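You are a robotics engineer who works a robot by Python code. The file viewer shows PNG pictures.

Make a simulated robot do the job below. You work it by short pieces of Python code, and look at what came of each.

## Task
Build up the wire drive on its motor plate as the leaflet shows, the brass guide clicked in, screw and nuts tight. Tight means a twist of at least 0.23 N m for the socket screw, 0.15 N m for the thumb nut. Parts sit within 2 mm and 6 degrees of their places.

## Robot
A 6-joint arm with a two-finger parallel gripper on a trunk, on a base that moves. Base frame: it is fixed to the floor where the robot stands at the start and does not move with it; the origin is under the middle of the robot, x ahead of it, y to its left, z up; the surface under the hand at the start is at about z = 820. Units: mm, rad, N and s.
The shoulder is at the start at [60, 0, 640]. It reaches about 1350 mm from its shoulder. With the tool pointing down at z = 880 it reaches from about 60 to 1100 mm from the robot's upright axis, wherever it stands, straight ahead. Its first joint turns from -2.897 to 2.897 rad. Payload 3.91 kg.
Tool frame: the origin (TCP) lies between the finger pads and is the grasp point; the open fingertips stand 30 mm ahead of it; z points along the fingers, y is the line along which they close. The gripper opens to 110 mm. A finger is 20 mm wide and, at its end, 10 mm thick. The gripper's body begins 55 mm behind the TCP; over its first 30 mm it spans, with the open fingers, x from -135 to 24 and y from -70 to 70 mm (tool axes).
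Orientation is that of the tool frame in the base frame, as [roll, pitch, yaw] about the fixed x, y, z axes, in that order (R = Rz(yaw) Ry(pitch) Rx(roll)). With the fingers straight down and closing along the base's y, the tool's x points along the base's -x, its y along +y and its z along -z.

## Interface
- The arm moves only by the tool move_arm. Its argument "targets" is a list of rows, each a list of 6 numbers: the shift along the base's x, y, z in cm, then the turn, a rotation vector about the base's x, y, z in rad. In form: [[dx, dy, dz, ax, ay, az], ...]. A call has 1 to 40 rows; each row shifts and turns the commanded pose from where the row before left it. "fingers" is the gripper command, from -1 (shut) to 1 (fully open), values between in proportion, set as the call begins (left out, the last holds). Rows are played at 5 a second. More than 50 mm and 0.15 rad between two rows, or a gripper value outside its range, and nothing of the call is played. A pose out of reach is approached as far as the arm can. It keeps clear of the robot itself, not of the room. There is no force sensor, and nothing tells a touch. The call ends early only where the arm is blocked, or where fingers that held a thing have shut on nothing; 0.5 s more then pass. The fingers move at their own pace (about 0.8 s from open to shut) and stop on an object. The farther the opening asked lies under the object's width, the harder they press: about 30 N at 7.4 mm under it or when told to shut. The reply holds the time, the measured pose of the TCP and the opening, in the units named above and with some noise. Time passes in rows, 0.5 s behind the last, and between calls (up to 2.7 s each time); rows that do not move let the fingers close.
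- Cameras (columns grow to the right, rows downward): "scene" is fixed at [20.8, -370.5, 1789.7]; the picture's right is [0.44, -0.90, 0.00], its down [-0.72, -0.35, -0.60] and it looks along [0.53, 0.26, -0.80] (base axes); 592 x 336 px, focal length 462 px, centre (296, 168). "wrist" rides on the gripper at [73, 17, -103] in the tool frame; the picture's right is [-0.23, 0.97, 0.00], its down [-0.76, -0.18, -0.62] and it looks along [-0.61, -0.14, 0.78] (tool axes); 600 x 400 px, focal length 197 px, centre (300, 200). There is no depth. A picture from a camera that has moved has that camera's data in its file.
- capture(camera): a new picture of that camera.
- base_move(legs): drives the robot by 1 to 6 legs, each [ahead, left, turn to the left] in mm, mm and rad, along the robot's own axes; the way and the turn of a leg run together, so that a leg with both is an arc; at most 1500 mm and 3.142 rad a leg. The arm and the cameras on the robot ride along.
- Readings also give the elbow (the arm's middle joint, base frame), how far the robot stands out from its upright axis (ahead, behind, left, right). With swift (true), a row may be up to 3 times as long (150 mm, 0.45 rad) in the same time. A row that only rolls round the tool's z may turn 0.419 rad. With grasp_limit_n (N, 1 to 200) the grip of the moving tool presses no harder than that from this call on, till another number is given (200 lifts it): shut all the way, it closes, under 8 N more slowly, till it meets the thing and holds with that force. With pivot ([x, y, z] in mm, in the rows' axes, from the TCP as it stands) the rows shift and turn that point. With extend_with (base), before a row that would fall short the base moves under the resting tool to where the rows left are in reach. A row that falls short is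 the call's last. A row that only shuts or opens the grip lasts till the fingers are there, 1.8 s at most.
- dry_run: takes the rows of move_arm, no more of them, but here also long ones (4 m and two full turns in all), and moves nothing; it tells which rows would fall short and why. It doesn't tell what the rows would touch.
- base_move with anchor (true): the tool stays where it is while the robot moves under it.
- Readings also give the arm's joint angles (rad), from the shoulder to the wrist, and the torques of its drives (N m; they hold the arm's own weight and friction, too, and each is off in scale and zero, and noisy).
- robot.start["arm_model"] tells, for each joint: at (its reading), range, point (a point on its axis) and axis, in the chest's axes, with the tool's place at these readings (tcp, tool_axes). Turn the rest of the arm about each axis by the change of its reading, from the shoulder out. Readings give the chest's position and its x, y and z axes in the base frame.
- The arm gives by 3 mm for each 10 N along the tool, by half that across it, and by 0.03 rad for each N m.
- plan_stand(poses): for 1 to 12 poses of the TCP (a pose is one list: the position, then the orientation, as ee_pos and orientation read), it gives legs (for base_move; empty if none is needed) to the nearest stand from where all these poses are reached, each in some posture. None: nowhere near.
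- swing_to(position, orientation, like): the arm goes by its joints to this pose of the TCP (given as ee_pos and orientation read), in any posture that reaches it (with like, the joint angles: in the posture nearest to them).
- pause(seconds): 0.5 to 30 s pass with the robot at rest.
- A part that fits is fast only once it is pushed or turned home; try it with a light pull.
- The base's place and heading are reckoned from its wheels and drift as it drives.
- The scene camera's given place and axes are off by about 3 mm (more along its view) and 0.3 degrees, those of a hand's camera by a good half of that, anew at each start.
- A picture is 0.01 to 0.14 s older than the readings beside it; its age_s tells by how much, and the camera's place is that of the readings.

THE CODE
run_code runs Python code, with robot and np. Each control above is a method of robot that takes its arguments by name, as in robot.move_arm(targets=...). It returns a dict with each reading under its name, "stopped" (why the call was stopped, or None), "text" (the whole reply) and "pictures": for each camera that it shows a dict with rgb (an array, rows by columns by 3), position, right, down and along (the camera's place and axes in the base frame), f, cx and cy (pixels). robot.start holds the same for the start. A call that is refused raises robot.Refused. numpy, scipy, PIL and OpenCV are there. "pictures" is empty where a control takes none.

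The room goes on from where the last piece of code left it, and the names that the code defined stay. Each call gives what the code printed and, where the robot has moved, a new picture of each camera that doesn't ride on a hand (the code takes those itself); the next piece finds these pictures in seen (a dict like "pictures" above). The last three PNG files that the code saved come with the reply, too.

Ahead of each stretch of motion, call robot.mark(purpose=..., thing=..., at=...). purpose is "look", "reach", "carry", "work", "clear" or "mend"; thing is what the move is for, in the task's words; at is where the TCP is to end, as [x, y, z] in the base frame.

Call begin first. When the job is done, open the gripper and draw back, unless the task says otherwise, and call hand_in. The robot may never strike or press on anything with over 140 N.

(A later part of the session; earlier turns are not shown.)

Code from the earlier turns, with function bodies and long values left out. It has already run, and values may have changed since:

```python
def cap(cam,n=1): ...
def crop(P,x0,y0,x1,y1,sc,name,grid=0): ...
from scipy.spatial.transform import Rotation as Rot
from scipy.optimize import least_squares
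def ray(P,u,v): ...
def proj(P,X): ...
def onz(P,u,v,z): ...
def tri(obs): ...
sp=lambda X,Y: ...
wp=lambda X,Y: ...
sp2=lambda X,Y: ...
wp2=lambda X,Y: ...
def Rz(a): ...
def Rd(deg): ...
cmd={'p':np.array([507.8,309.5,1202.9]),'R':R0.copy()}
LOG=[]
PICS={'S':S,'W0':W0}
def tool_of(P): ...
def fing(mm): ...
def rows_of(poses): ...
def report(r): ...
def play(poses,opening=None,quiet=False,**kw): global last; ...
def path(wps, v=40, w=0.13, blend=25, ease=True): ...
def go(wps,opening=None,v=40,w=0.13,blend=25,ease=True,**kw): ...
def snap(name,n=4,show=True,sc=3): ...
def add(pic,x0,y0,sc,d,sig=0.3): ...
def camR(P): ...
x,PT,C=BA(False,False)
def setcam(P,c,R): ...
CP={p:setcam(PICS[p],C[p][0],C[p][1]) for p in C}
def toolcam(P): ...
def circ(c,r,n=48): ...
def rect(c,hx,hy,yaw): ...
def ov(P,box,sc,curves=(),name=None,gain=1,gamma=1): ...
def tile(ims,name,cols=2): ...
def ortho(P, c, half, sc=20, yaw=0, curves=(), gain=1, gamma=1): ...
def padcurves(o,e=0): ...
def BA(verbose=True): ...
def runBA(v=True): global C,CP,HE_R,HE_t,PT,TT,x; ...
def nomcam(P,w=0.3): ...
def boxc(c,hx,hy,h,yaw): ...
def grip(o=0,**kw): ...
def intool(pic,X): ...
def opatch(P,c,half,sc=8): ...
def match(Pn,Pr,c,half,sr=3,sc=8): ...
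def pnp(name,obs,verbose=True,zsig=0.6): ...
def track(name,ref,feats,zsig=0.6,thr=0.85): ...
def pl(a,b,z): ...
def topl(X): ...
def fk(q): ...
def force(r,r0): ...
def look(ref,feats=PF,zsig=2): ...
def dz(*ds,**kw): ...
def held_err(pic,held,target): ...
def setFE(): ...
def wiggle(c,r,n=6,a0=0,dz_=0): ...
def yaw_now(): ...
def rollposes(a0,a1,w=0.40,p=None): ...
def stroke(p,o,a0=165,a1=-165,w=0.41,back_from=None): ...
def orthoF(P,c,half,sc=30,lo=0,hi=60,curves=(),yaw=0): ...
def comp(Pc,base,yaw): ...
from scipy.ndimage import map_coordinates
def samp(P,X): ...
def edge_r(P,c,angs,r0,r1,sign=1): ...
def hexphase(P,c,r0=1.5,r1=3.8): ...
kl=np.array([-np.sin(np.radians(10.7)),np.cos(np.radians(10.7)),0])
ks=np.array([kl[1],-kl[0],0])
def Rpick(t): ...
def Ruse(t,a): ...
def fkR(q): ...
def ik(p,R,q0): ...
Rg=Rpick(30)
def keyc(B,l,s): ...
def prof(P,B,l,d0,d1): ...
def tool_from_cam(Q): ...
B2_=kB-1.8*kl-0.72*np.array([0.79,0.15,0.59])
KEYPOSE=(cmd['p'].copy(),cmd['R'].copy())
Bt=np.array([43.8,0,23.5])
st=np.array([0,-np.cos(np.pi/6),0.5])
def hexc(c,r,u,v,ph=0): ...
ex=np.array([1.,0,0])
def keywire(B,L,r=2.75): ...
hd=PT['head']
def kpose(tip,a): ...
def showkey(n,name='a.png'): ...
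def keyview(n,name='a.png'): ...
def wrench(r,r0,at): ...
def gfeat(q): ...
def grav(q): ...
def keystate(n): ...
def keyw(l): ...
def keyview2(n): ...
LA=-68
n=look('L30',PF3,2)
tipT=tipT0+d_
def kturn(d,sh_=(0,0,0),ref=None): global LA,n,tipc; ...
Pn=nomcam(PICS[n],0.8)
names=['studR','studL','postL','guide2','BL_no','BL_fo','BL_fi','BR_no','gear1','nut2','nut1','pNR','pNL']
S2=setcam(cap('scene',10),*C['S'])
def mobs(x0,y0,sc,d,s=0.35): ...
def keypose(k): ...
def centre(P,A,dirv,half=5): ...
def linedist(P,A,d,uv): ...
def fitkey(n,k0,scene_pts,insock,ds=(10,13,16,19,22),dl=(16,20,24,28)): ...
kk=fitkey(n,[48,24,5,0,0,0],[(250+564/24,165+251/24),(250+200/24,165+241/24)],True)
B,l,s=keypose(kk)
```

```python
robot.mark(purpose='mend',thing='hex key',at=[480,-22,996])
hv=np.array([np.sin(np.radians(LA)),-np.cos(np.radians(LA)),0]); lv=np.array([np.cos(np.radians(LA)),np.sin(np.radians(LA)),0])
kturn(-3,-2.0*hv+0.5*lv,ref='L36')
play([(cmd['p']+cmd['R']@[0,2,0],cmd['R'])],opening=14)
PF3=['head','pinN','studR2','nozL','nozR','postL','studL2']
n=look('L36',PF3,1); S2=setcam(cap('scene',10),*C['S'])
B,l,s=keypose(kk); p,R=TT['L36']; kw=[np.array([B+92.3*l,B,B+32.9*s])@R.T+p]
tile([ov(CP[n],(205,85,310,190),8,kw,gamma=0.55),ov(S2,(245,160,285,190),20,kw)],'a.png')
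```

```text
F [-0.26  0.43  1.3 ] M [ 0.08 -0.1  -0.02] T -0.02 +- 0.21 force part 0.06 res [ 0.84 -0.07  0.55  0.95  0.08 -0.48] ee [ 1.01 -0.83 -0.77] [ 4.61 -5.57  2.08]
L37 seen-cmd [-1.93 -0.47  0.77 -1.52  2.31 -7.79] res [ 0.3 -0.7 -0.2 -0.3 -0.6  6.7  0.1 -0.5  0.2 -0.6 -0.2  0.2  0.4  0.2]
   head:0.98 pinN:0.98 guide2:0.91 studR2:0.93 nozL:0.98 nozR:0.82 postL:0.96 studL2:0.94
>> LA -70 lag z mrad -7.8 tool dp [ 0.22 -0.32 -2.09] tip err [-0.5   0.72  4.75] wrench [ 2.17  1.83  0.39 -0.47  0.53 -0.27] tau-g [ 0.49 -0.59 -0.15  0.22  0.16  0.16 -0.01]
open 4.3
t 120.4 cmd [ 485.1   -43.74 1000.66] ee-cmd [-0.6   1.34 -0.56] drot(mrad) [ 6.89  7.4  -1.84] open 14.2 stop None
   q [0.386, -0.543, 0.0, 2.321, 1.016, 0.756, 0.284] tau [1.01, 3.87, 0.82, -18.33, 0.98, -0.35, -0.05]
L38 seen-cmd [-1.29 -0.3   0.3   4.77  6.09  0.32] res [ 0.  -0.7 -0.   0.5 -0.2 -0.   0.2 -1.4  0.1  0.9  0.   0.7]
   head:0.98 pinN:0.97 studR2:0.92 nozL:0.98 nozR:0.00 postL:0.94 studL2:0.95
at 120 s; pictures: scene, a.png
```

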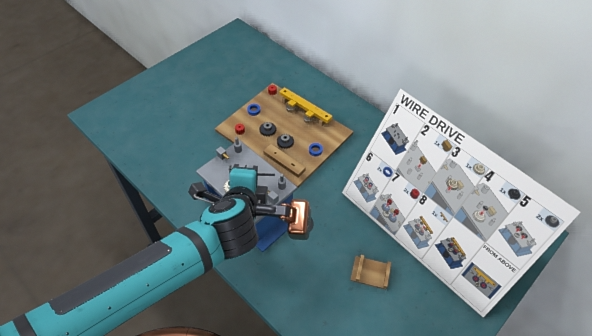

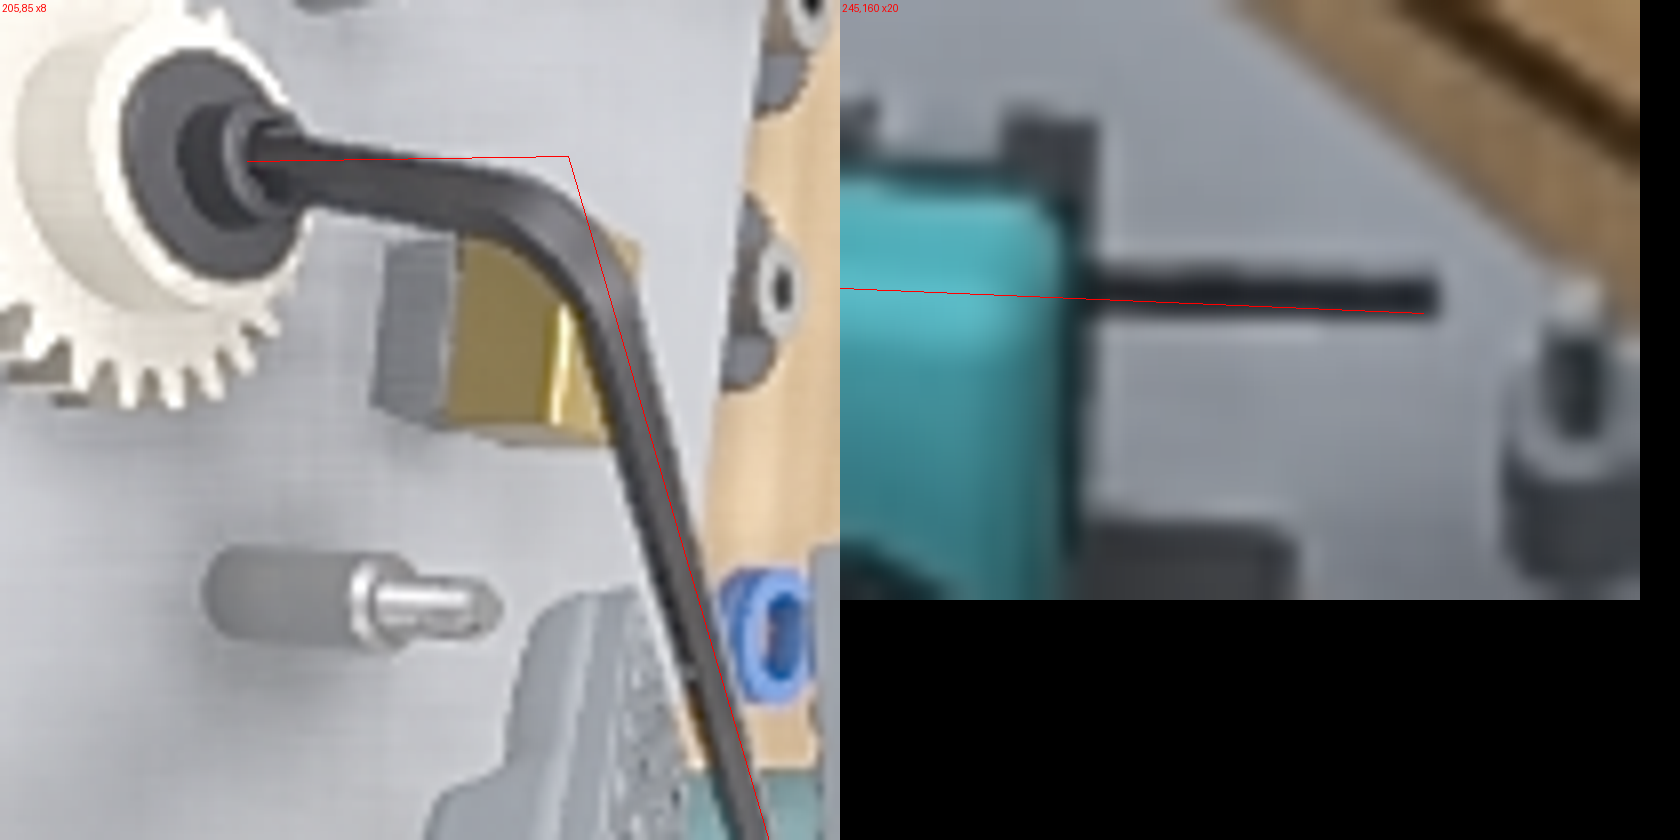

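```python
def Rkey(az,el,roll):
    # hand orientation for a key with this lever azimuth, elevation and roll
    R=Ruse(30,az); l=np.array([np.cos(np.radians(az)),np.sin(np.radians(az)),0]); h=np.array([l[1],-l[0],0])
    return Rot.from_rotvec(h*np.radians(el)).as_matrix()@Rot.from_rotvec(l*np.radians(roll)).as_matrix()@R
def kfree(k): R=Rkey(*k[3:]); s=R@st; return k[:3]-32.9*s,-R[:,0],s
k=np.r_[hd-[0,0,2.5],-55,-12,0]; P=CP[n]
for it in range(3):
    B,l,s=kfree(k); cs=[centre(P,B+d*s,s) for d in(10,13,16,19,22)]; cl=[centre(P,B+d*l,l,4) for d in(24,30,36,42,58,66,80)]
    def f(k):
        B,l,s=kfree(k); X=B+s*(hd[2]-1.2-B[2])/s[2]
        return np.r_[[linedist(P,B,s,c[0])/.25 for c in cs],[linedist(P,B,l,c[0])/.25 for c in cl],(proj(S2,B+93.5*l)-[245+(1437-840)/20,160+297/20])/.4,linedist(S2,B,l,(245+(1120-840)/20,160+290/20))/.3,(X-hd)[:2]/.35,(k[2]-hd[2]+2.7)/.7]
    r=least_squares(f,k,loss='soft_l1'); k=r.x
print(k,k[:3]-hd,r.fun.round(1),np.sqrt(np.diag(np.linalg.inv(r.jac.T@r.jac))))
KF=k.copy(); B,l,s=kfree(k); p,R=TT[n]
print('lever in tool',[R.T@(B+d*l-p) for d in(0,20,40,60)])
Rk=Rkey(*k[3:]); Bn=np.array([24.,0,23.5]); pk=B-Rk@Bn; print(pk,cmd['p'],Rot.from_matrix(Rk@cmd['R'].T).magnitude())
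def fingerpts(o):
    out=[]
    for x_ in np.linspace(-10,10,6):
        for y_,z_ in[(0,30),(5,30),(10,30),(10,22),(10,14),(10,9),(18,8),(18,0),(20,-20)]:
            for sg in(-1,1): out.append([x_,sg*(o/2+0.7+y_),z_])
    return np.array(out)
def studgap(X,c,r):
    d=np.maximum(np.linalg.norm(X[:,:2]-c[:2],axis=1)-r,0); return np.hypot(d,np.maximum(X[:,2]-c[2],0)).min()
wp_=[(pk-Rk@[0,0,10],Rk),(pk,Rk)]; ps=path(wp_,v=7,w=0.09,blend=4)
for p_,R_ in ps:
    X=fingerpts(14)@R_.T+p_; Lk=(np.array([B+d*l for d in np.arange(0,92,1.)])-p_)@R_; Lk=Lk[np.abs(Lk[:,0])<10.5]
    body=np.array([[24,-70,-55],[-30,-70,-55],[-135,-70,-55]])@R_.T+p_
    print(p_,'stud',round(studgap(X,PT['studR'],3),1),'head',round(studgap(X,hd,5),1),'key',Lk[0,1:],Lk[-1,1:],'body',topl(body[body[:,2].argmin()]))
print(robot.dry_run(targets=rows_of(ps))['text'])
```

```text
[484.44   8.73 955.53 -56.34 -12.18   2.91] [-0.19  0.42 -2.83] [-0.2  0.1  0.4 -0.1 -0.2 -0.4 -0.1  0.3  0.4 -0.3  0.5 -0.3  2.6 -0.1 -0.1 -0.2  0.2 -0.2] [0.36 0.18 0.45 0.91 0.77 1.11]
lever in tool [array([42.15, -2.34, 22.97]), array([23.12, -3.56, 29.02]), array([ 4.1 , -4.77, 35.07]), array([-14.93,  -5.99,  41.11])]
[483.74 -30.97 993.05] [ 485.1   -43.74 1000.66] 0.31916538095861496
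[ 484.37  -43.11 1000.38] stud 5.8 head 34.4 key [-4.41 31.85] [-5.71 37.72] body [  16.11 -204.99  964.47]
[482.6 -41.6 999.7] stud 5.3 head 30.5 key [-3.33 32.05] [-4.29 36.34] body [  20.67 -201.23  956.95]
[480.51 -39.82 998.9 ] stud 4.2 head 26.3 key [-2.08 32.39] [-2.7  35.13] body [  25.61 -196.04  948.07]
[478.62 -37.87 997.97] stud 2.6 head 22.6 key [-0.87 32.66] [-1.14 33.83] body [  30.17 -189.82  939.05]
[479.81 -34.25 995.59] stud 0.3 head 17.6 key [ 0.   29.22] [ 0.   29.22] body [  34.98 -181.77  930.66]
[482.76 -31.79 993.68] stud 2.0 head 14.9 key [ 0.   24.93] [ 0.   24.93] body [  36.97 -178.48  928.75]
[483.74 -30.97 993.05] stud 1.3 head 14.2 key [ 0.  23.5] [ 0.  23.5] body [  37.63 -177.39  928.12]
every row is in reach
at 120 s; pictures: scene
```

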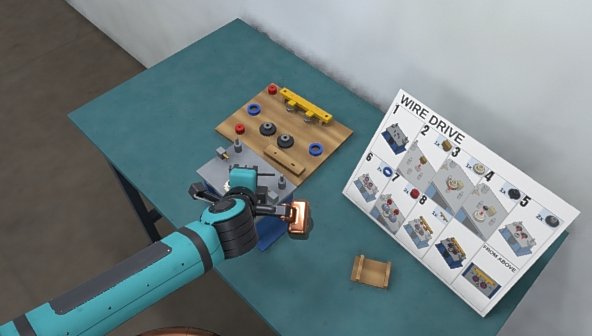

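```python
k2=np.r_[hd+[-0.1,0.25,-2.83],-56.5,-7,1]; B2k,_,_=kfree(k2); Rk=Rkey(*k2[3:]); Bn=np.array([21.5,0,23.5]); pk=B2k-Rk@Bn
offc=np.array([-1.0,-0.3,0.6])
wp_=[(pk-Rk@[0,-0.8,9]-offc,Rk),(pk-offc,Rk)]; ps=path(wp_,v=7,w=0.09,blend=3)
for p_,R_ in ps:
    p_=p_+offc; X=fingerpts(14)@R_.T+p_; Lk=(np.array([B+d*l for d in np.arange(0,92,1.)])-p_)@R_; Lk=Lk[np.abs(Lk[:,0])<10.5]
    print(p_,'stud',round(studgap(X,PT['studR'],3),1),'head',round(studgap(X,hd,5),1),'key',Lk[0,1:],Lk[-1,1:])
```

```text
[ 483.13  -42.41 1001.34] stud 6.7 head 33.8 key [-4.57 32.86] [-6.01 38.66]
[ 480.77  -38.44 1001.52] stud 6.8 head 28.2 key [-3.81 32.45] [-5.24 36.51]
[ 478.    -33.78 1001.73] stud 6.4 head 22.6 key [-2.86 32.07] [-4.43 34.51]
[ 477.6   -28.61 1000.34] stud 5.5 head 17.2 key [-1.93 29.3 ] [-3.49 30.23]
[480.65 -26.2  997.74] stud 5.5 head 13.9 key [-1.52 24.64] [-3.07 25.56]
[481.67 -25.4  996.87] stud 5.7 head 13.0 key [-1.38 23.08] [-2.93 24.01]
at 120 s; pictures: none, as the robot has not moved
```

```python
play(ps); keyw(LOG[-1])
PF3=['head','pinN','pinR','studR2','nozL','BL','postL','studL2','pNR']
n=look('L27',PF3,1); S2=setcam(cap('scene',10),*C['S']); kw=[np.array([B+92.3*l,B,B+32.9*s])]
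p,R=TT[n]; print('lever in tool',[R.T@(B+d*l-p) for d in(0,10,30)])
tile([ov(CP[n],(205,100,315,205),8,kw,gamma=0.55),ov(S2,(235,155,285,190),16,kw)],'a.png')
```

```text
t 121.9 cmd [482.67 -25.1  996.27] ee-cmd [-0.67  0.9   0.73] drot(mrad) [ 5.38  2.42 -4.6 ] open 14.2 stop None
   q [0.445, -0.482, 0.0, 2.304, 1.133, 1.038, 0.14] tau [0.52, 1.99, 1.1, -17.87, 1.43, -0.18, 0.05]
F [ 0.42 -0.59 -1.66] M [-0.02 -0.07 -0.08] T -0.10 +- 0.20 force part -0.08 res [ 0.05  0.23 -0.17 -0.09  0.1   0.05] ee [ 1.2   0.48 -0.34] [-1.5  -1.07  7.25]
L39 seen-cmd [-1.12 -0.11  0.58  2.21  2.91 -4.47] res [ 0.3  0.2 -0.7  0.5  0.4 -0.2 -0.3  0.1  0.3  0.   0.3  0.2  0.  -0.6]
   head:0.94 pinN:0.96 pinR:0.95 studR2:0.00 nozL:0.97 BL:0.90 postL:0.96 studL2:0.90 pNR:0.00
lever in tool [array([18.55, -0.72, 22.6 ]), array([ 8.59, -1.45, 23.08]), array([-11.33,  -2.9 ,  24.06])]
at 122 s; pictures: scene, a.png
```

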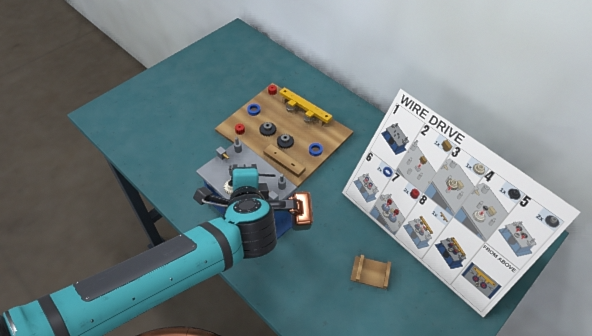

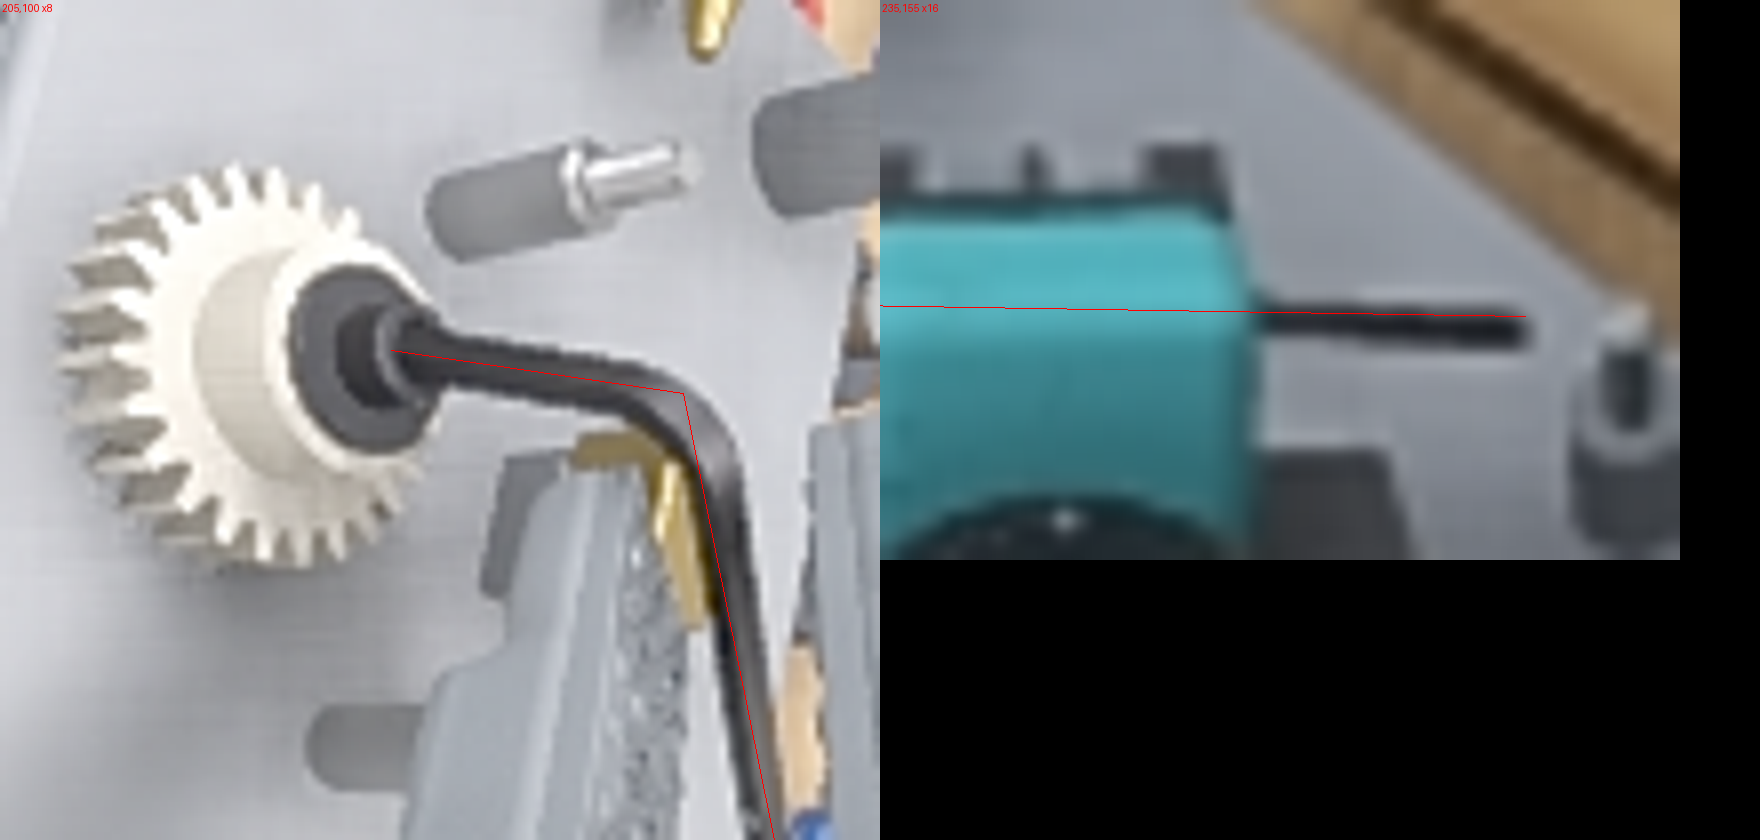

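```python
grip(0); keyw(LOG[-1])
PF3=['head','pinN','pinR','nozL','BL','postL','studL2']
n=look('L39',PF3,1); S2=setcam(cap('scene',10),*C['S'])
kk=fitkey(n,[21,23,0,0,0,0],None,True,dl=(11,12,13))
Bq,lq,sq=keypose(kk); p,R=TT[n]; kw=[np.array([Bq+92.3*lq,Bq,Bq+32.9*sq])@R.T+p]
tile([ov(CP[n],(205,100,315,205),8,kw,gamma=0.55),ov(S2,(235,155,285,190),16,kw)],'a.png')
```

```text
t 122.5 cmd [482.67 -25.1  996.27] ee-cmd [-1.47  1.2  -0.07] drot(mrad) [ 4.04  6.29 -5.1 ] open 4.4 stop None
   q [0.443, -0.482, 0.0, 2.304, 1.131, 1.037, 0.143] tau [1.9, 0.88, 0.99, -16.62, 1.23, -0.11, -0.08]
F [0.09 1.94 1.53] M [ 0.17 -0.03  0.  ] T 0.10 +- 0.20 force part 0.10 res [ 1.05 -0.33  1.22  1.29  0.01 -0.56] ee [ 1.79 -0.53 -0.35] [ 2.37 -1.43  8.61]
L40 seen-cmd [-1.03  0.64  0.67  4.43  4.38 -5.08] res [ 0.1  0.2  0.2 -0.2 -0.1  0.5 -0.1 -0.1 -0.1 -0.2  0.  -0.4  0.  -0.1]
   head:0.98 pinN:0.97 pinR:0.94 nozL:0.98 BL:0.99 postL:0.97 studL2:0.96
k [18.07 25.3   9.44 -1.15 -0.08 -0.08] res [-0.2  0.1 -0.  -0.3  0.5 -0.6  0.4  0.8 -0.  -0.1  0.9 -0.6 -0.1 -0.6] w [7.4 7.7 7.2 7.3 7.1 6.9 6.3 5.8]
lever az -48.340337022668926 elev -11.776860141741913 short leg [-0.09  0.19 -0.98] tip-hd [-0.11  0.19 -2.15]
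at 123 s; pictures: scene, a.png
```

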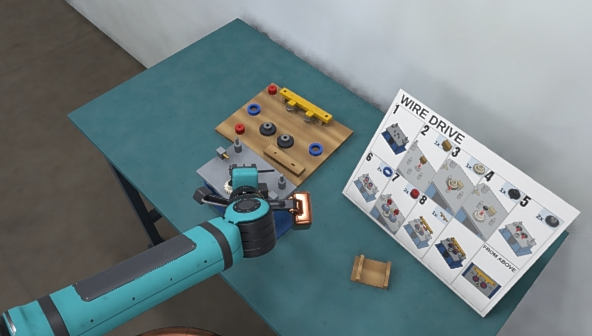

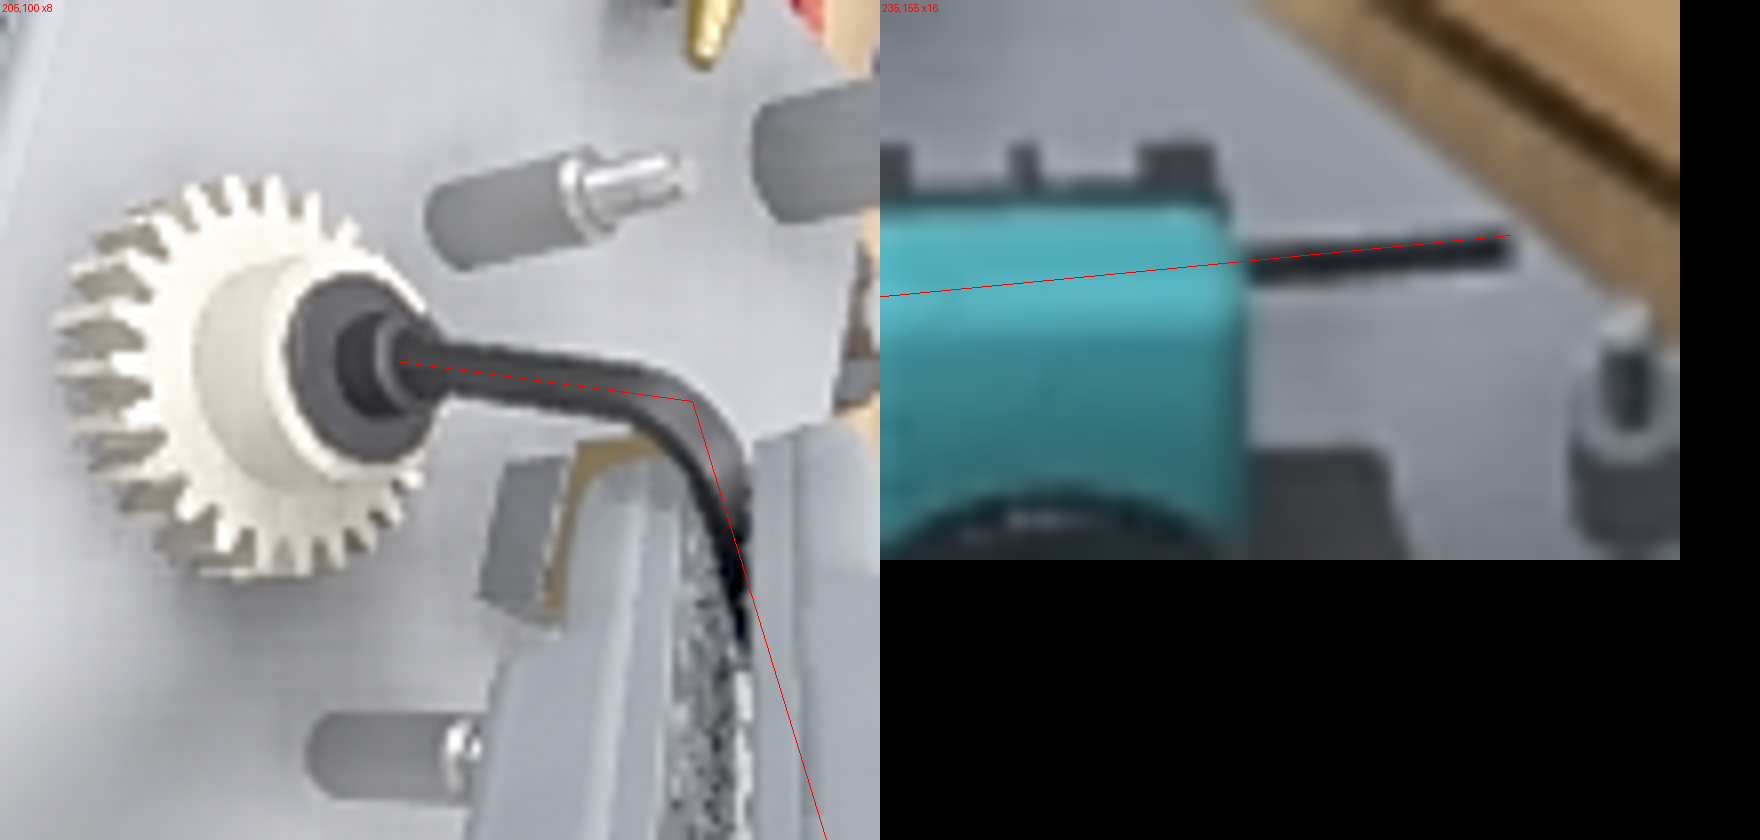

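```python
def scene_key(n,k0):
    p,R=TT[n]; B,l,s=keypose(k0); B=p+R@B; l=R@l
    a=centre(S2,B+68*l,l,2.2)[0]; b=centre(S2,B+86*l,l,2.2)[0]; t=(b-a)/np.linalg.norm(b-a); ss=np.arange(0,7,0.05)
    v=map_coordinates(S2['flt'].mean(2),((b+ss[:,None]*t)-0.5).T[::-1],order=3); return [b+t*(ss[np.gradient(v).argmax()]-0.6),a]
kk=fitkey(n,kk,scene_key(n,kk),True,dl=(11,12,13))
def Rk_of(k): return Rot.from_euler('xzy',[k[3],k[4],k[2]],degrees=True).as_matrix()
Bq,lq,sq=keypose(kk); piv=Bq+31.5*sq; pivc=cmd['p']+cmd['R']@piv
def kp2(az,el=0,d=(0,0,0)): R=Rkey(az,el,0)@Rk_of(kk).T; return (pivc+d-R@piv,R)
def kgo(pose,nrows):
    p0,R0_=cmd['p'],cmd['R']; a=p0+R0_@piv; b=pose[0]+pose[1]@piv; rv=Rot.from_matrix(pose[1]@R0_.T).as_rotvec(); ps=[]
    for t in np.linspace(0,1,nrows+1)[1:]:
        R=Rot.from_rotvec(rv*t).as_matrix()@R0_; ps.append((a+(b-a)*t-R@piv,R))
    play(ps,quiet=True); keyw(LOG[-1])
def kmeas(ref,insock=True):
    global n,S2
    n=look(ref,PF3,1.5); S2=setcam(cap('scene',8),*C['S']); k=fitkey(n,kk,scene_key(n,kk),insock,dl=(11,12,13))
    print('wrench',wrench(last,None,cmd['R']@piv),'tau-g',np.array(last['joint torques'])-grav(last['joint angles']),'open',last['opening']); return k
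robot.mark(purpose='work',thing='socket screw',at=[475,-20,1000])
kgo(kp2(-60,0,(0,0,-1.0)),6); k_=kmeas('L40')
Bq,lq,sq=keypose(k_); p,R=TT[n]; kw=[np.array([Bq+92.3*lq,Bq,Bq+32.9*sq])@R.T+p]
tile([ov(CP[n],(205,100,315,205),8,kw,gamma=0.55),ov(S2,(235,155,285,190),16,kw)],'a.png')
```

```text
k [18.21 24.39  7.89 -1.56  0.27 -0.06] res [-0.3 -0.  -0.1 -0.3  0.5 -0.7  0.4  0.5  1.6 -0.7 -0.1 -0.1 -0.2  1.2 -0.8  0.4 -0.4] w [7.4 7.7 7.2 7.3 7.1 6.8 6.2 5.7]
lever az -49.9015295271085 elev -11.361005894366661 short leg [-0.08  0.19 -0.98] tip-hd [-0.11  0.09 -1.83]
F [-0.07  1.74  1.2 ] M [ 0.02 -0.34  0.07] T -0.24 +- 0.21 force part 0.08 res [ 1.38  0.61 -0.13  0.63  0.52 -0.4 ] ee [ 2.37 -0.37  1.13] [-1.67 -4.15  1.29]
L41 seen-cmd [-1.13  0.93  0.2  -0.24 -0.23 -4.55] res [ 2.8  2.7 -1.1 -4.4 -1.2  0.6  0.4 -0.2]
   head:0.90 pinN:0.88 pinR:0.84 nozL:0.88 BL:0.66 postL:0.89 studL2:0.57
k [18.25 23.67  8.01 -2.5  -0.08  0.  ] res [-0.3  0.1 -0.   0.  -0.2 -1.   0.4  0.5  2.4 -0.1 -0.1 -0.3 -0.5 -0.1 -1.3 -0.1  0. ] w [7.8 7.4 7.7 7.3 7.7 6.6 5.9 5.6]
lever az -59.975740395446 elev 0.25657023871179424 short leg [ 0.02  0.   -1.  ] tip-hd [-0.08 -0.15 -3.11]
wrench [ 1.82  3.94  1.01 -0.7   0.14 -0.95] tau-g [ 0.71  0.29  0.17  0.89 -0.14  0.5  -0.1 ] open 4.4
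at 124 s; pictures: scene, a.png
```

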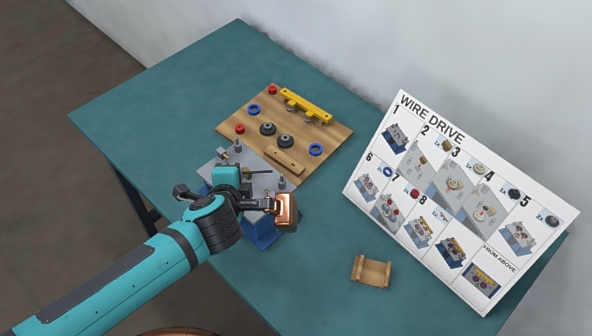

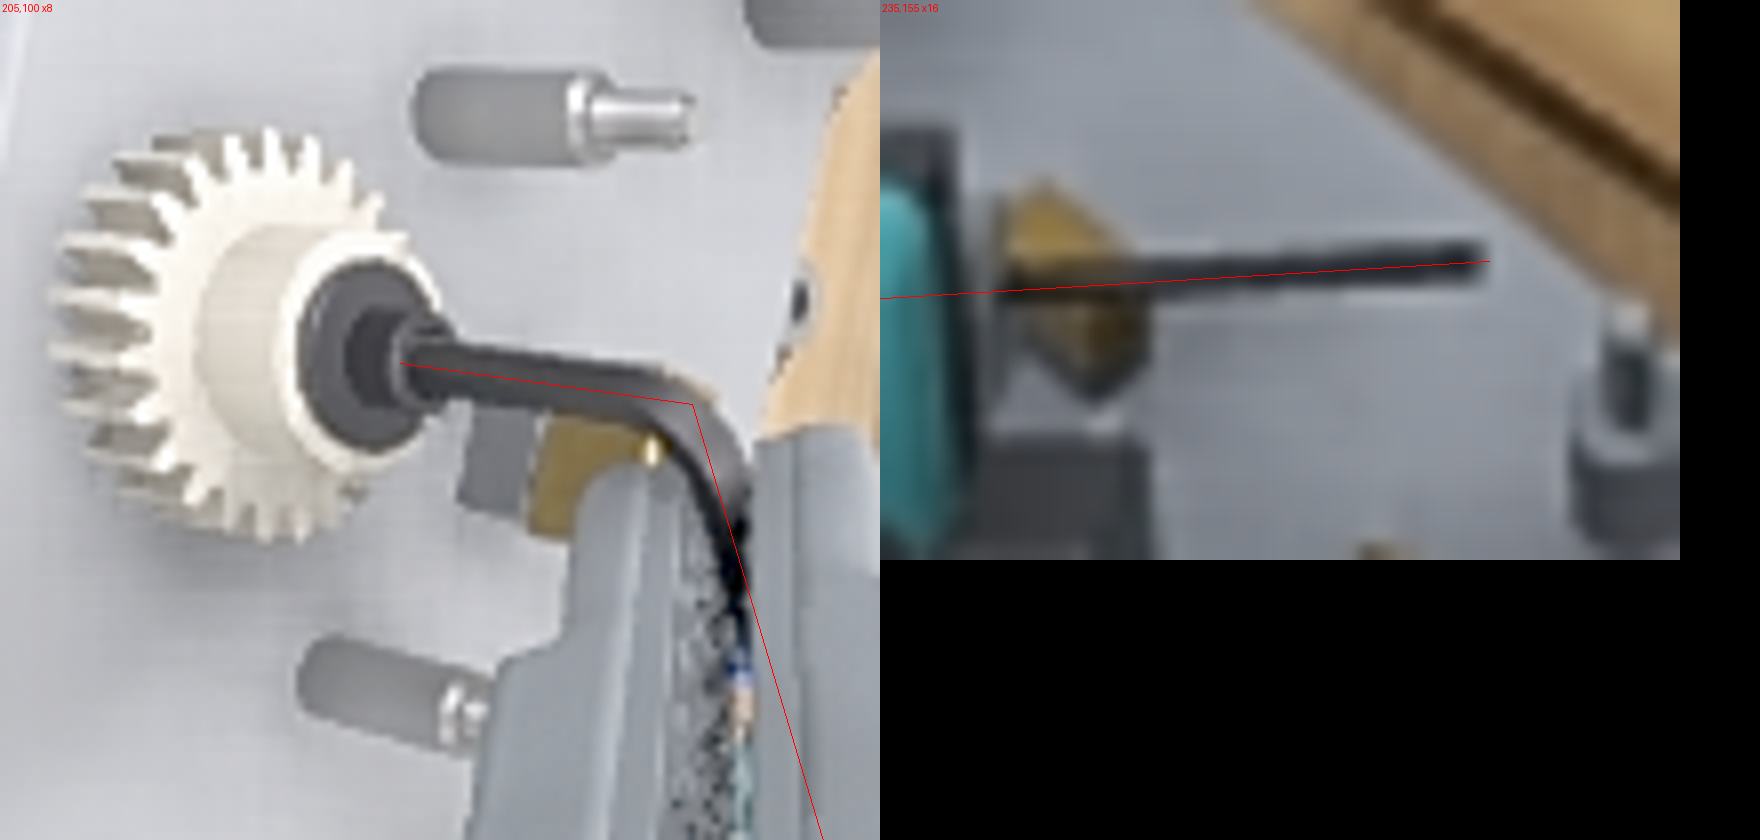

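```python
PF3=['head','pinN','nozL','BL','postL','studL2']
kgo(kp2(-63.8,0,(0,0,-1.0)),3); k_=kmeas(n)
```

```text
F [0.41 0.72 1.9 ] M [-0.08 -0.24 -0.04] T -0.09 +- 0.22 force part 0.09 res [ 0.45  0.71 -0.74 -0.48  0.49  0.21] ee [0.72 0.2  0.19] [-1.7  -3.36  1.97]
L42 seen-cmd [-0.8   1.06 -0.   -0.86 -2.34 -4.22] res [ 0.2  0.3 -0.5 -0.6 -0.4  0.5 -0.   0.4  0.8  0.2  0.2 -0.7]
   head:0.98 pinN:0.98 nozL:0.98 BL:0.95 postL:0.93 studL2:0.91
k [18.63 23.77  7.12 -1.07 -0.27  0.02] res [ 4.2 -1.8 -0.4 -0.4  0.2 -1.3  0.2  0.6  2.1  0.1 -0.3 -0.4 -0.6 -0.5 -0.5 -0.4  0.2] w [10.9  7.   7.9  7.3  7.7  7.   6.1  5.7]
lever az -64.41945538123937 elev 0.9664310810326315 short leg [ 0.   -0.02 -1.  ] tip-hd [-0.13 -0.27 -3.54]
wrench [ 0.97  2.06 -1.07 -0.21 -0.45 -0.36] tau-g [ 0.51 -0.08  0.28 -0.18 -0.13  0.27  0.05] open 4.4
at 125 s; pictures: scene
```

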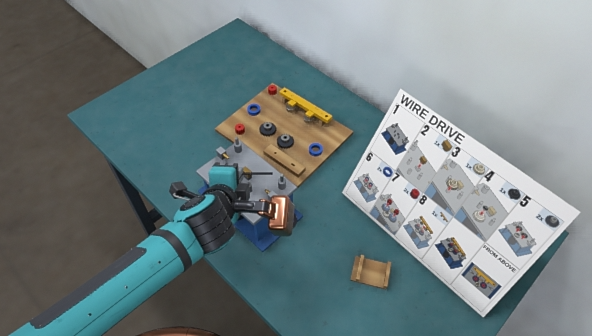

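```python
kgo(kp2(-65.3,0,(0,0,-1.2)),2); k_=kmeas(n)
```

```text
F [-0.15  0.65  1.03] M [ 0.02 -0.36 -0.18] T -0.16 +- 0.22 force part 0.05 res [ 1.69  0.48 -0.06  1.07  0.51 -0.57] ee [0.86 0.44 0.18] [-1.86 -3.57 -2.57]
L43 seen-cmd [-0.74  1.2   0.31 -1.41 -2.07 -3.28] res [ 0.  -0.  -0.3 -0.5  0.5  0.5 -0.2 -0.1  0.3  0.1]
   head:0.99 pinN:0.98 nozL:0.99 BL:0.96 postL:0.85 studL2:0.96
k [19.24 24.58  5.82  0.77 -0.67  0.06] res [ 1.8 -5.6  0.1  1.2 -3.4 -0.5 -0.4  0.8  1.1  0.4 -0.3 -0.2 -0.2 -1.1  0.4 -1.   0.4] w [11.9  6.9  9.9  9.3  7.1  7.2  7.   6.3]
lever az -66.76258398972115 elev 2.005297468631591 short leg [-0.02 -0.05 -1.  ] tip-hd [-0.14 -0.22 -4.14]
wrench [ 1.41  4.48  0.37 -1.12  0.23 -1.15] tau-g [0.75 0.09 0.03 0.36 0.33 0.46 0.14] open 4.4
at 126 s; pictures: scene
```

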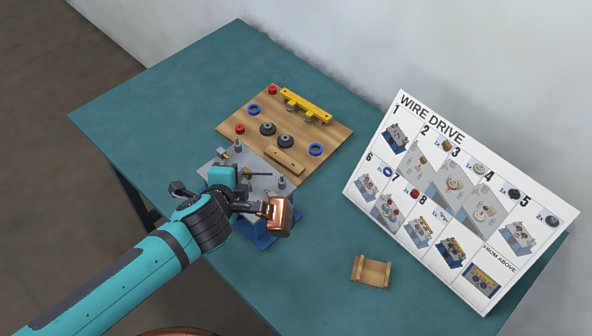

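```python
def avgtau(m=3):
    T=[np.array(last['joint torques'])]+[np.array(robot.pause(seconds=0.5)['joint torques']) for i in range(m)]
    r=dict(last); r['joint torques']=np.mean(T,0); print('tau7 samples',np.array(T)[:,6]-grav(last['joint angles'])[6]); return r
def kslip(n):
    p,R=TT[n]; B,l,s=keypose(kk); e,a=scene_key(n,kk); print('lever end px',e,'off model line px %.2f %.2f'%(linedist(S2,p+R@B,R@l,e),linedist(S2,p+R@B,R@l,a)))
kslip(n)
kgo(kp2(-66.8,0,(0,0,-1.2)),2); r=avgtau(); keyw((cmd['p'],cmd['R'],r)); print(wrench(r,None,cmd['R']@piv))
n=look(n,PF3,1.5); S2=setcam(cap('scene',8),*C['S']); kslip(n)
Bq,lq,sq=keypose(kk); p,R=TT[n]; kw=[np.array([Bq+92.3*lq,Bq,Bq+32.9*sq])@R.T+p]
tile([ov(CP[n],(205,100,315,205),8,kw,gamma=0.55),ov(S2,(235,155,285,190),16,kw)],'a.png')
```

```text
lever end px [272.11 174.13] off model line px -0.29 -0.20
F [-0.6  -0.26  1.9 ] M [-0.03 -0.5  -0.35] T -0.17 +- 0.22 force part 0.07 res [ 1.99  0.89 -0.55  0.83  0.82 -0.42] ee [1.41 0.66 1.62] [ 1.67  4.28 -1.5 ]
tau7 samples [0.32 0.25 0.21 0.27]
F [-1.74 -0.33  1.3 ] M [-0.02 -0.18 -0.27] T 0.03 +- 0.22 force part 0.04 res [ 0.67  0.36 -0.27  0.19  0.32 -0.06] ee [1.41 0.66 1.62] [ 1.67  4.28 -1.5 ]
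[ 1.22  0.16 -0.94 -0.51 -0.1  -0.36]
L44 seen-cmd [-0.49  1.23  0.56 -0.85  1.06 -0.09] res [-0.3  0.4  0.4 -0.1 -0.1 -0.5 -0.2 -0.  -0.4  0.6  0.4 -0.4]
   head:0.99 pinN:0.97 nozL:0.98 BL:0.97 postL:0.92 studL2:0.96
lever end px [272.22 174.53] off model line px -0.60 -0.32
at 128 s; pictures: scene, a.png
```

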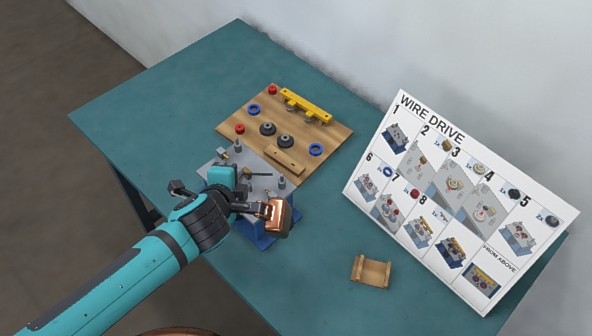

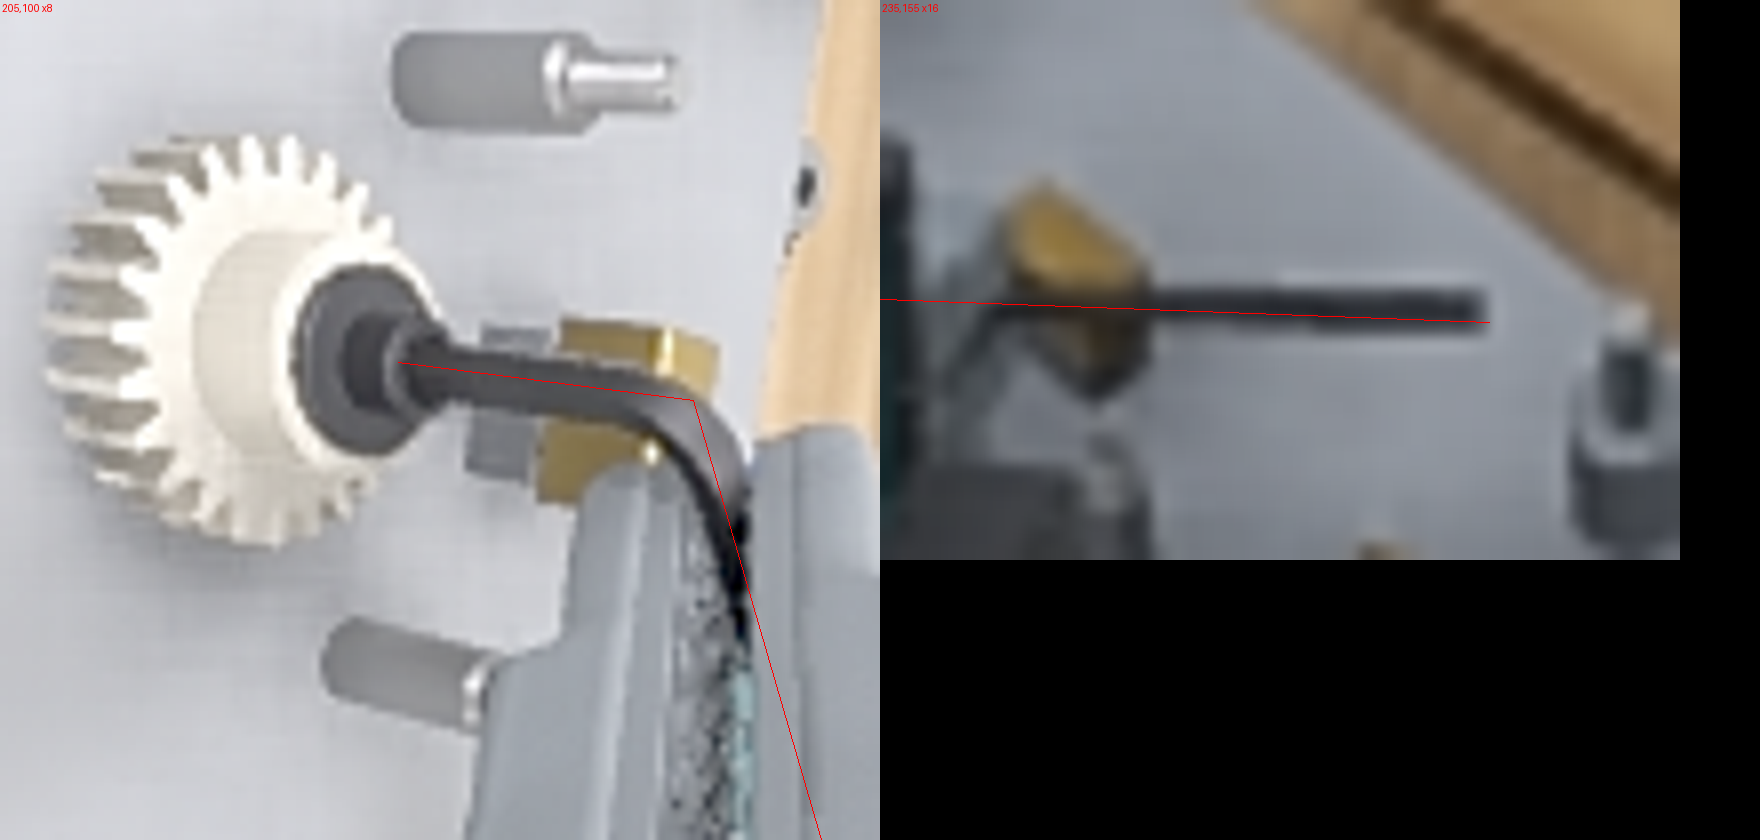

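```python
robot.mark(purpose='clear',thing='socket screw',at=[475,-20,1020])
kgo(kp2(-58.5,0,(0.2,0.1,-0.6)),4)
kgo(kp2(-57.5,0,(0.2,0.1,2.2)),3); report(last)
n=look('L41',PF3,1.5); S2=setcam(cap('scene',8),*C['S']); kslip(n); print(held_err(n,Bq+32.9*sq,hd))
p,R=TT[n]; kw=[np.array([Bq+92.3*lq,Bq,Bq+32.9*sq])@R.T+p]
tile([ov(CP[n],(225,115,305,185),10,[],gamma=0.55),ov(S2,(235,155,285,190),14,kw)],'a.png')
```

```text
F [0.29 0.44 1.27] M [-0.03 -0.03 -0.04] T 0.06 +- 0.21 force part 0.06 res [-0.13  0.15 -0.25 -0.3   0.07  0.16] ee [ 3.32  0.05 -0.44] [ 0.41 -3.08  5.32]
F [-0.46  0.63  0.51] M [ 0.06 -0.14  0.02] T -0.10 +- 0.21 force part 0.03 res [ 0.94  0.12  0.32  0.76  0.19 -0.41] ee [1.83 0.56 0.42] [ 0.36 -1.57  6.75]
t 130.2 cmd [ 476.53  -16.14 1003.48] ee-cmd [-0.23  1.94  0.12] drot(mrad) [ 4.45  2.15 -4.86] open 4.4 stop None
   q [0.319, -0.567, 0.0, 2.323, 0.967, 0.759, 0.25] tau [1.14, 3.65, 1.05, -18.06, 0.92, -0.47, -0.08]
L45 seen-cmd [-1.65 -0.    0.07  4.66  1.07 -5.04] res [-0.1 -0.4 -0.3  0.   0.3 -0.6 -0.1  0.9  0.6 -0.4 -0.2  0.5]
   head:0.96 pinN:0.97 nozL:0.96 BL:0.94 postL:0.85 studL2:0.95
lever end px [272.29 169.32] off model line px -0.23 -0.32
[0.34 0.7  0.3 ]
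at 130 s; pictures: scene, a.png
```

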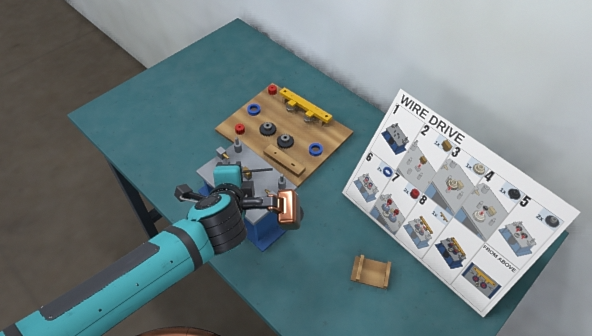

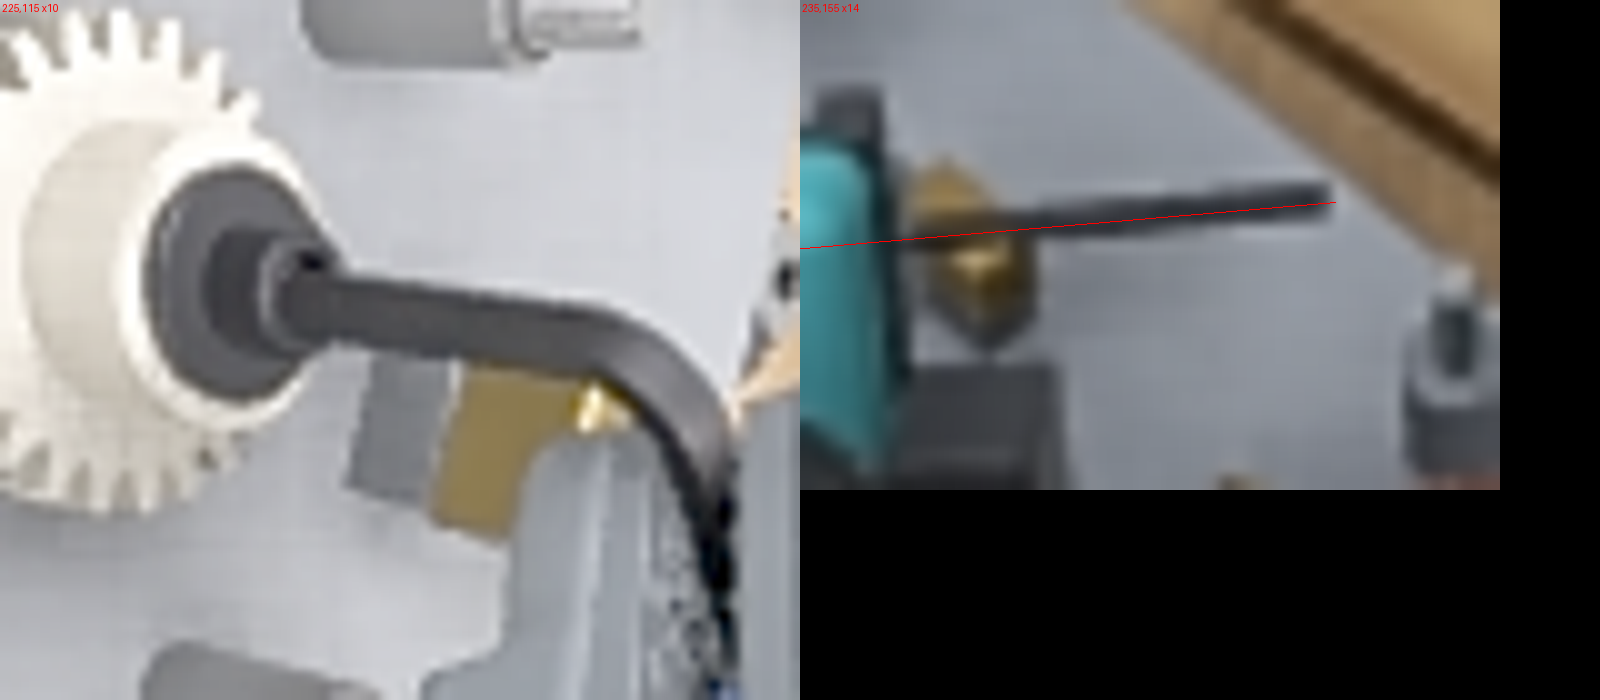

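```python
kk[2]=8.2; Bq,lq,sq=keypose(kk)
Rb=Rg@Rk_of(kk).T; Bhome=KEYPOSE[0]+KEYPOSE[1]@Bt; pb=Bhome+2.5*kl-Rb@Bq
qa=np.array(last['joint angles']); qb=ik(pb,Rb,[0.885,-0.171,0,2.185,0.576,0.939,-2.939]); print(qb,pb)
Rmid=Rot.from_matrix(fkR((qa+qb)/2)[1]).as_matrix()
ps=[(cmd['p']+[0,0,2],cmd['R'])]+path([(cmd['p']+[0,0,50],cmd['R']),((475,-210,1040),Rmid),(pb+[-8,0,55],Rb),(pb+[0,0,6],Rb)],v=40,w=0.145,blend=25)
dr=robot.dry_run(targets=rows_of(ps+[(pb,Rb)])); print(len(ps),dr['text'])
low=min(((p+R@X)[2],tuple(topl(p+R@X).round())) for p,R in ps[2:] for X in(Bq+32.9*sq,Bq+92*lq,np.array([24,-70,-55]),np.array([-30,-70,-55])) if topl(p+R@X)[1]>-115); print(low)
if dr['text']=='every row is in reach':
    robot.mark(purpose='carry',thing='hex key',at=[float(v) for v in pb])
    play(ps); free=last; D5=snap('D5',6,show=False); CP['D5']=nomcam(D5)
    ov(CP['D5'],(215,105,345,235),8,keyc(B2_,kl,ks),'a.png',gamma=0.7)
```

```text
[ 0.94 -0.08  0.    2.11  0.63  1.1  -3.04] [ 457.83 -364.52  862.52]
25 every row is in reach
(np.float64(996.6307433670997), (np.float64(10.0), np.float64(-97.0), np.float64(997.0)))
t 135.6 cmd [ 457.83 -364.52  868.52] ee-cmd [-0.43  1.12 -2.02] drot(mrad) [ 4.43  9.11 -9.29] open 4.4 stop None
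   q [0.942, -0.091, 0.0, 2.103, 0.625, 1.112, -3.014] tau [0.33, -12.44, 0.84, -16.38, 1.12, -0.04, 0.2]
D5 cam tcp-cmd [-1.31  1.03 -1.06] drot [ 3.48  8.26 -7.99]
at 136 s; pictures: scene, a.png
```

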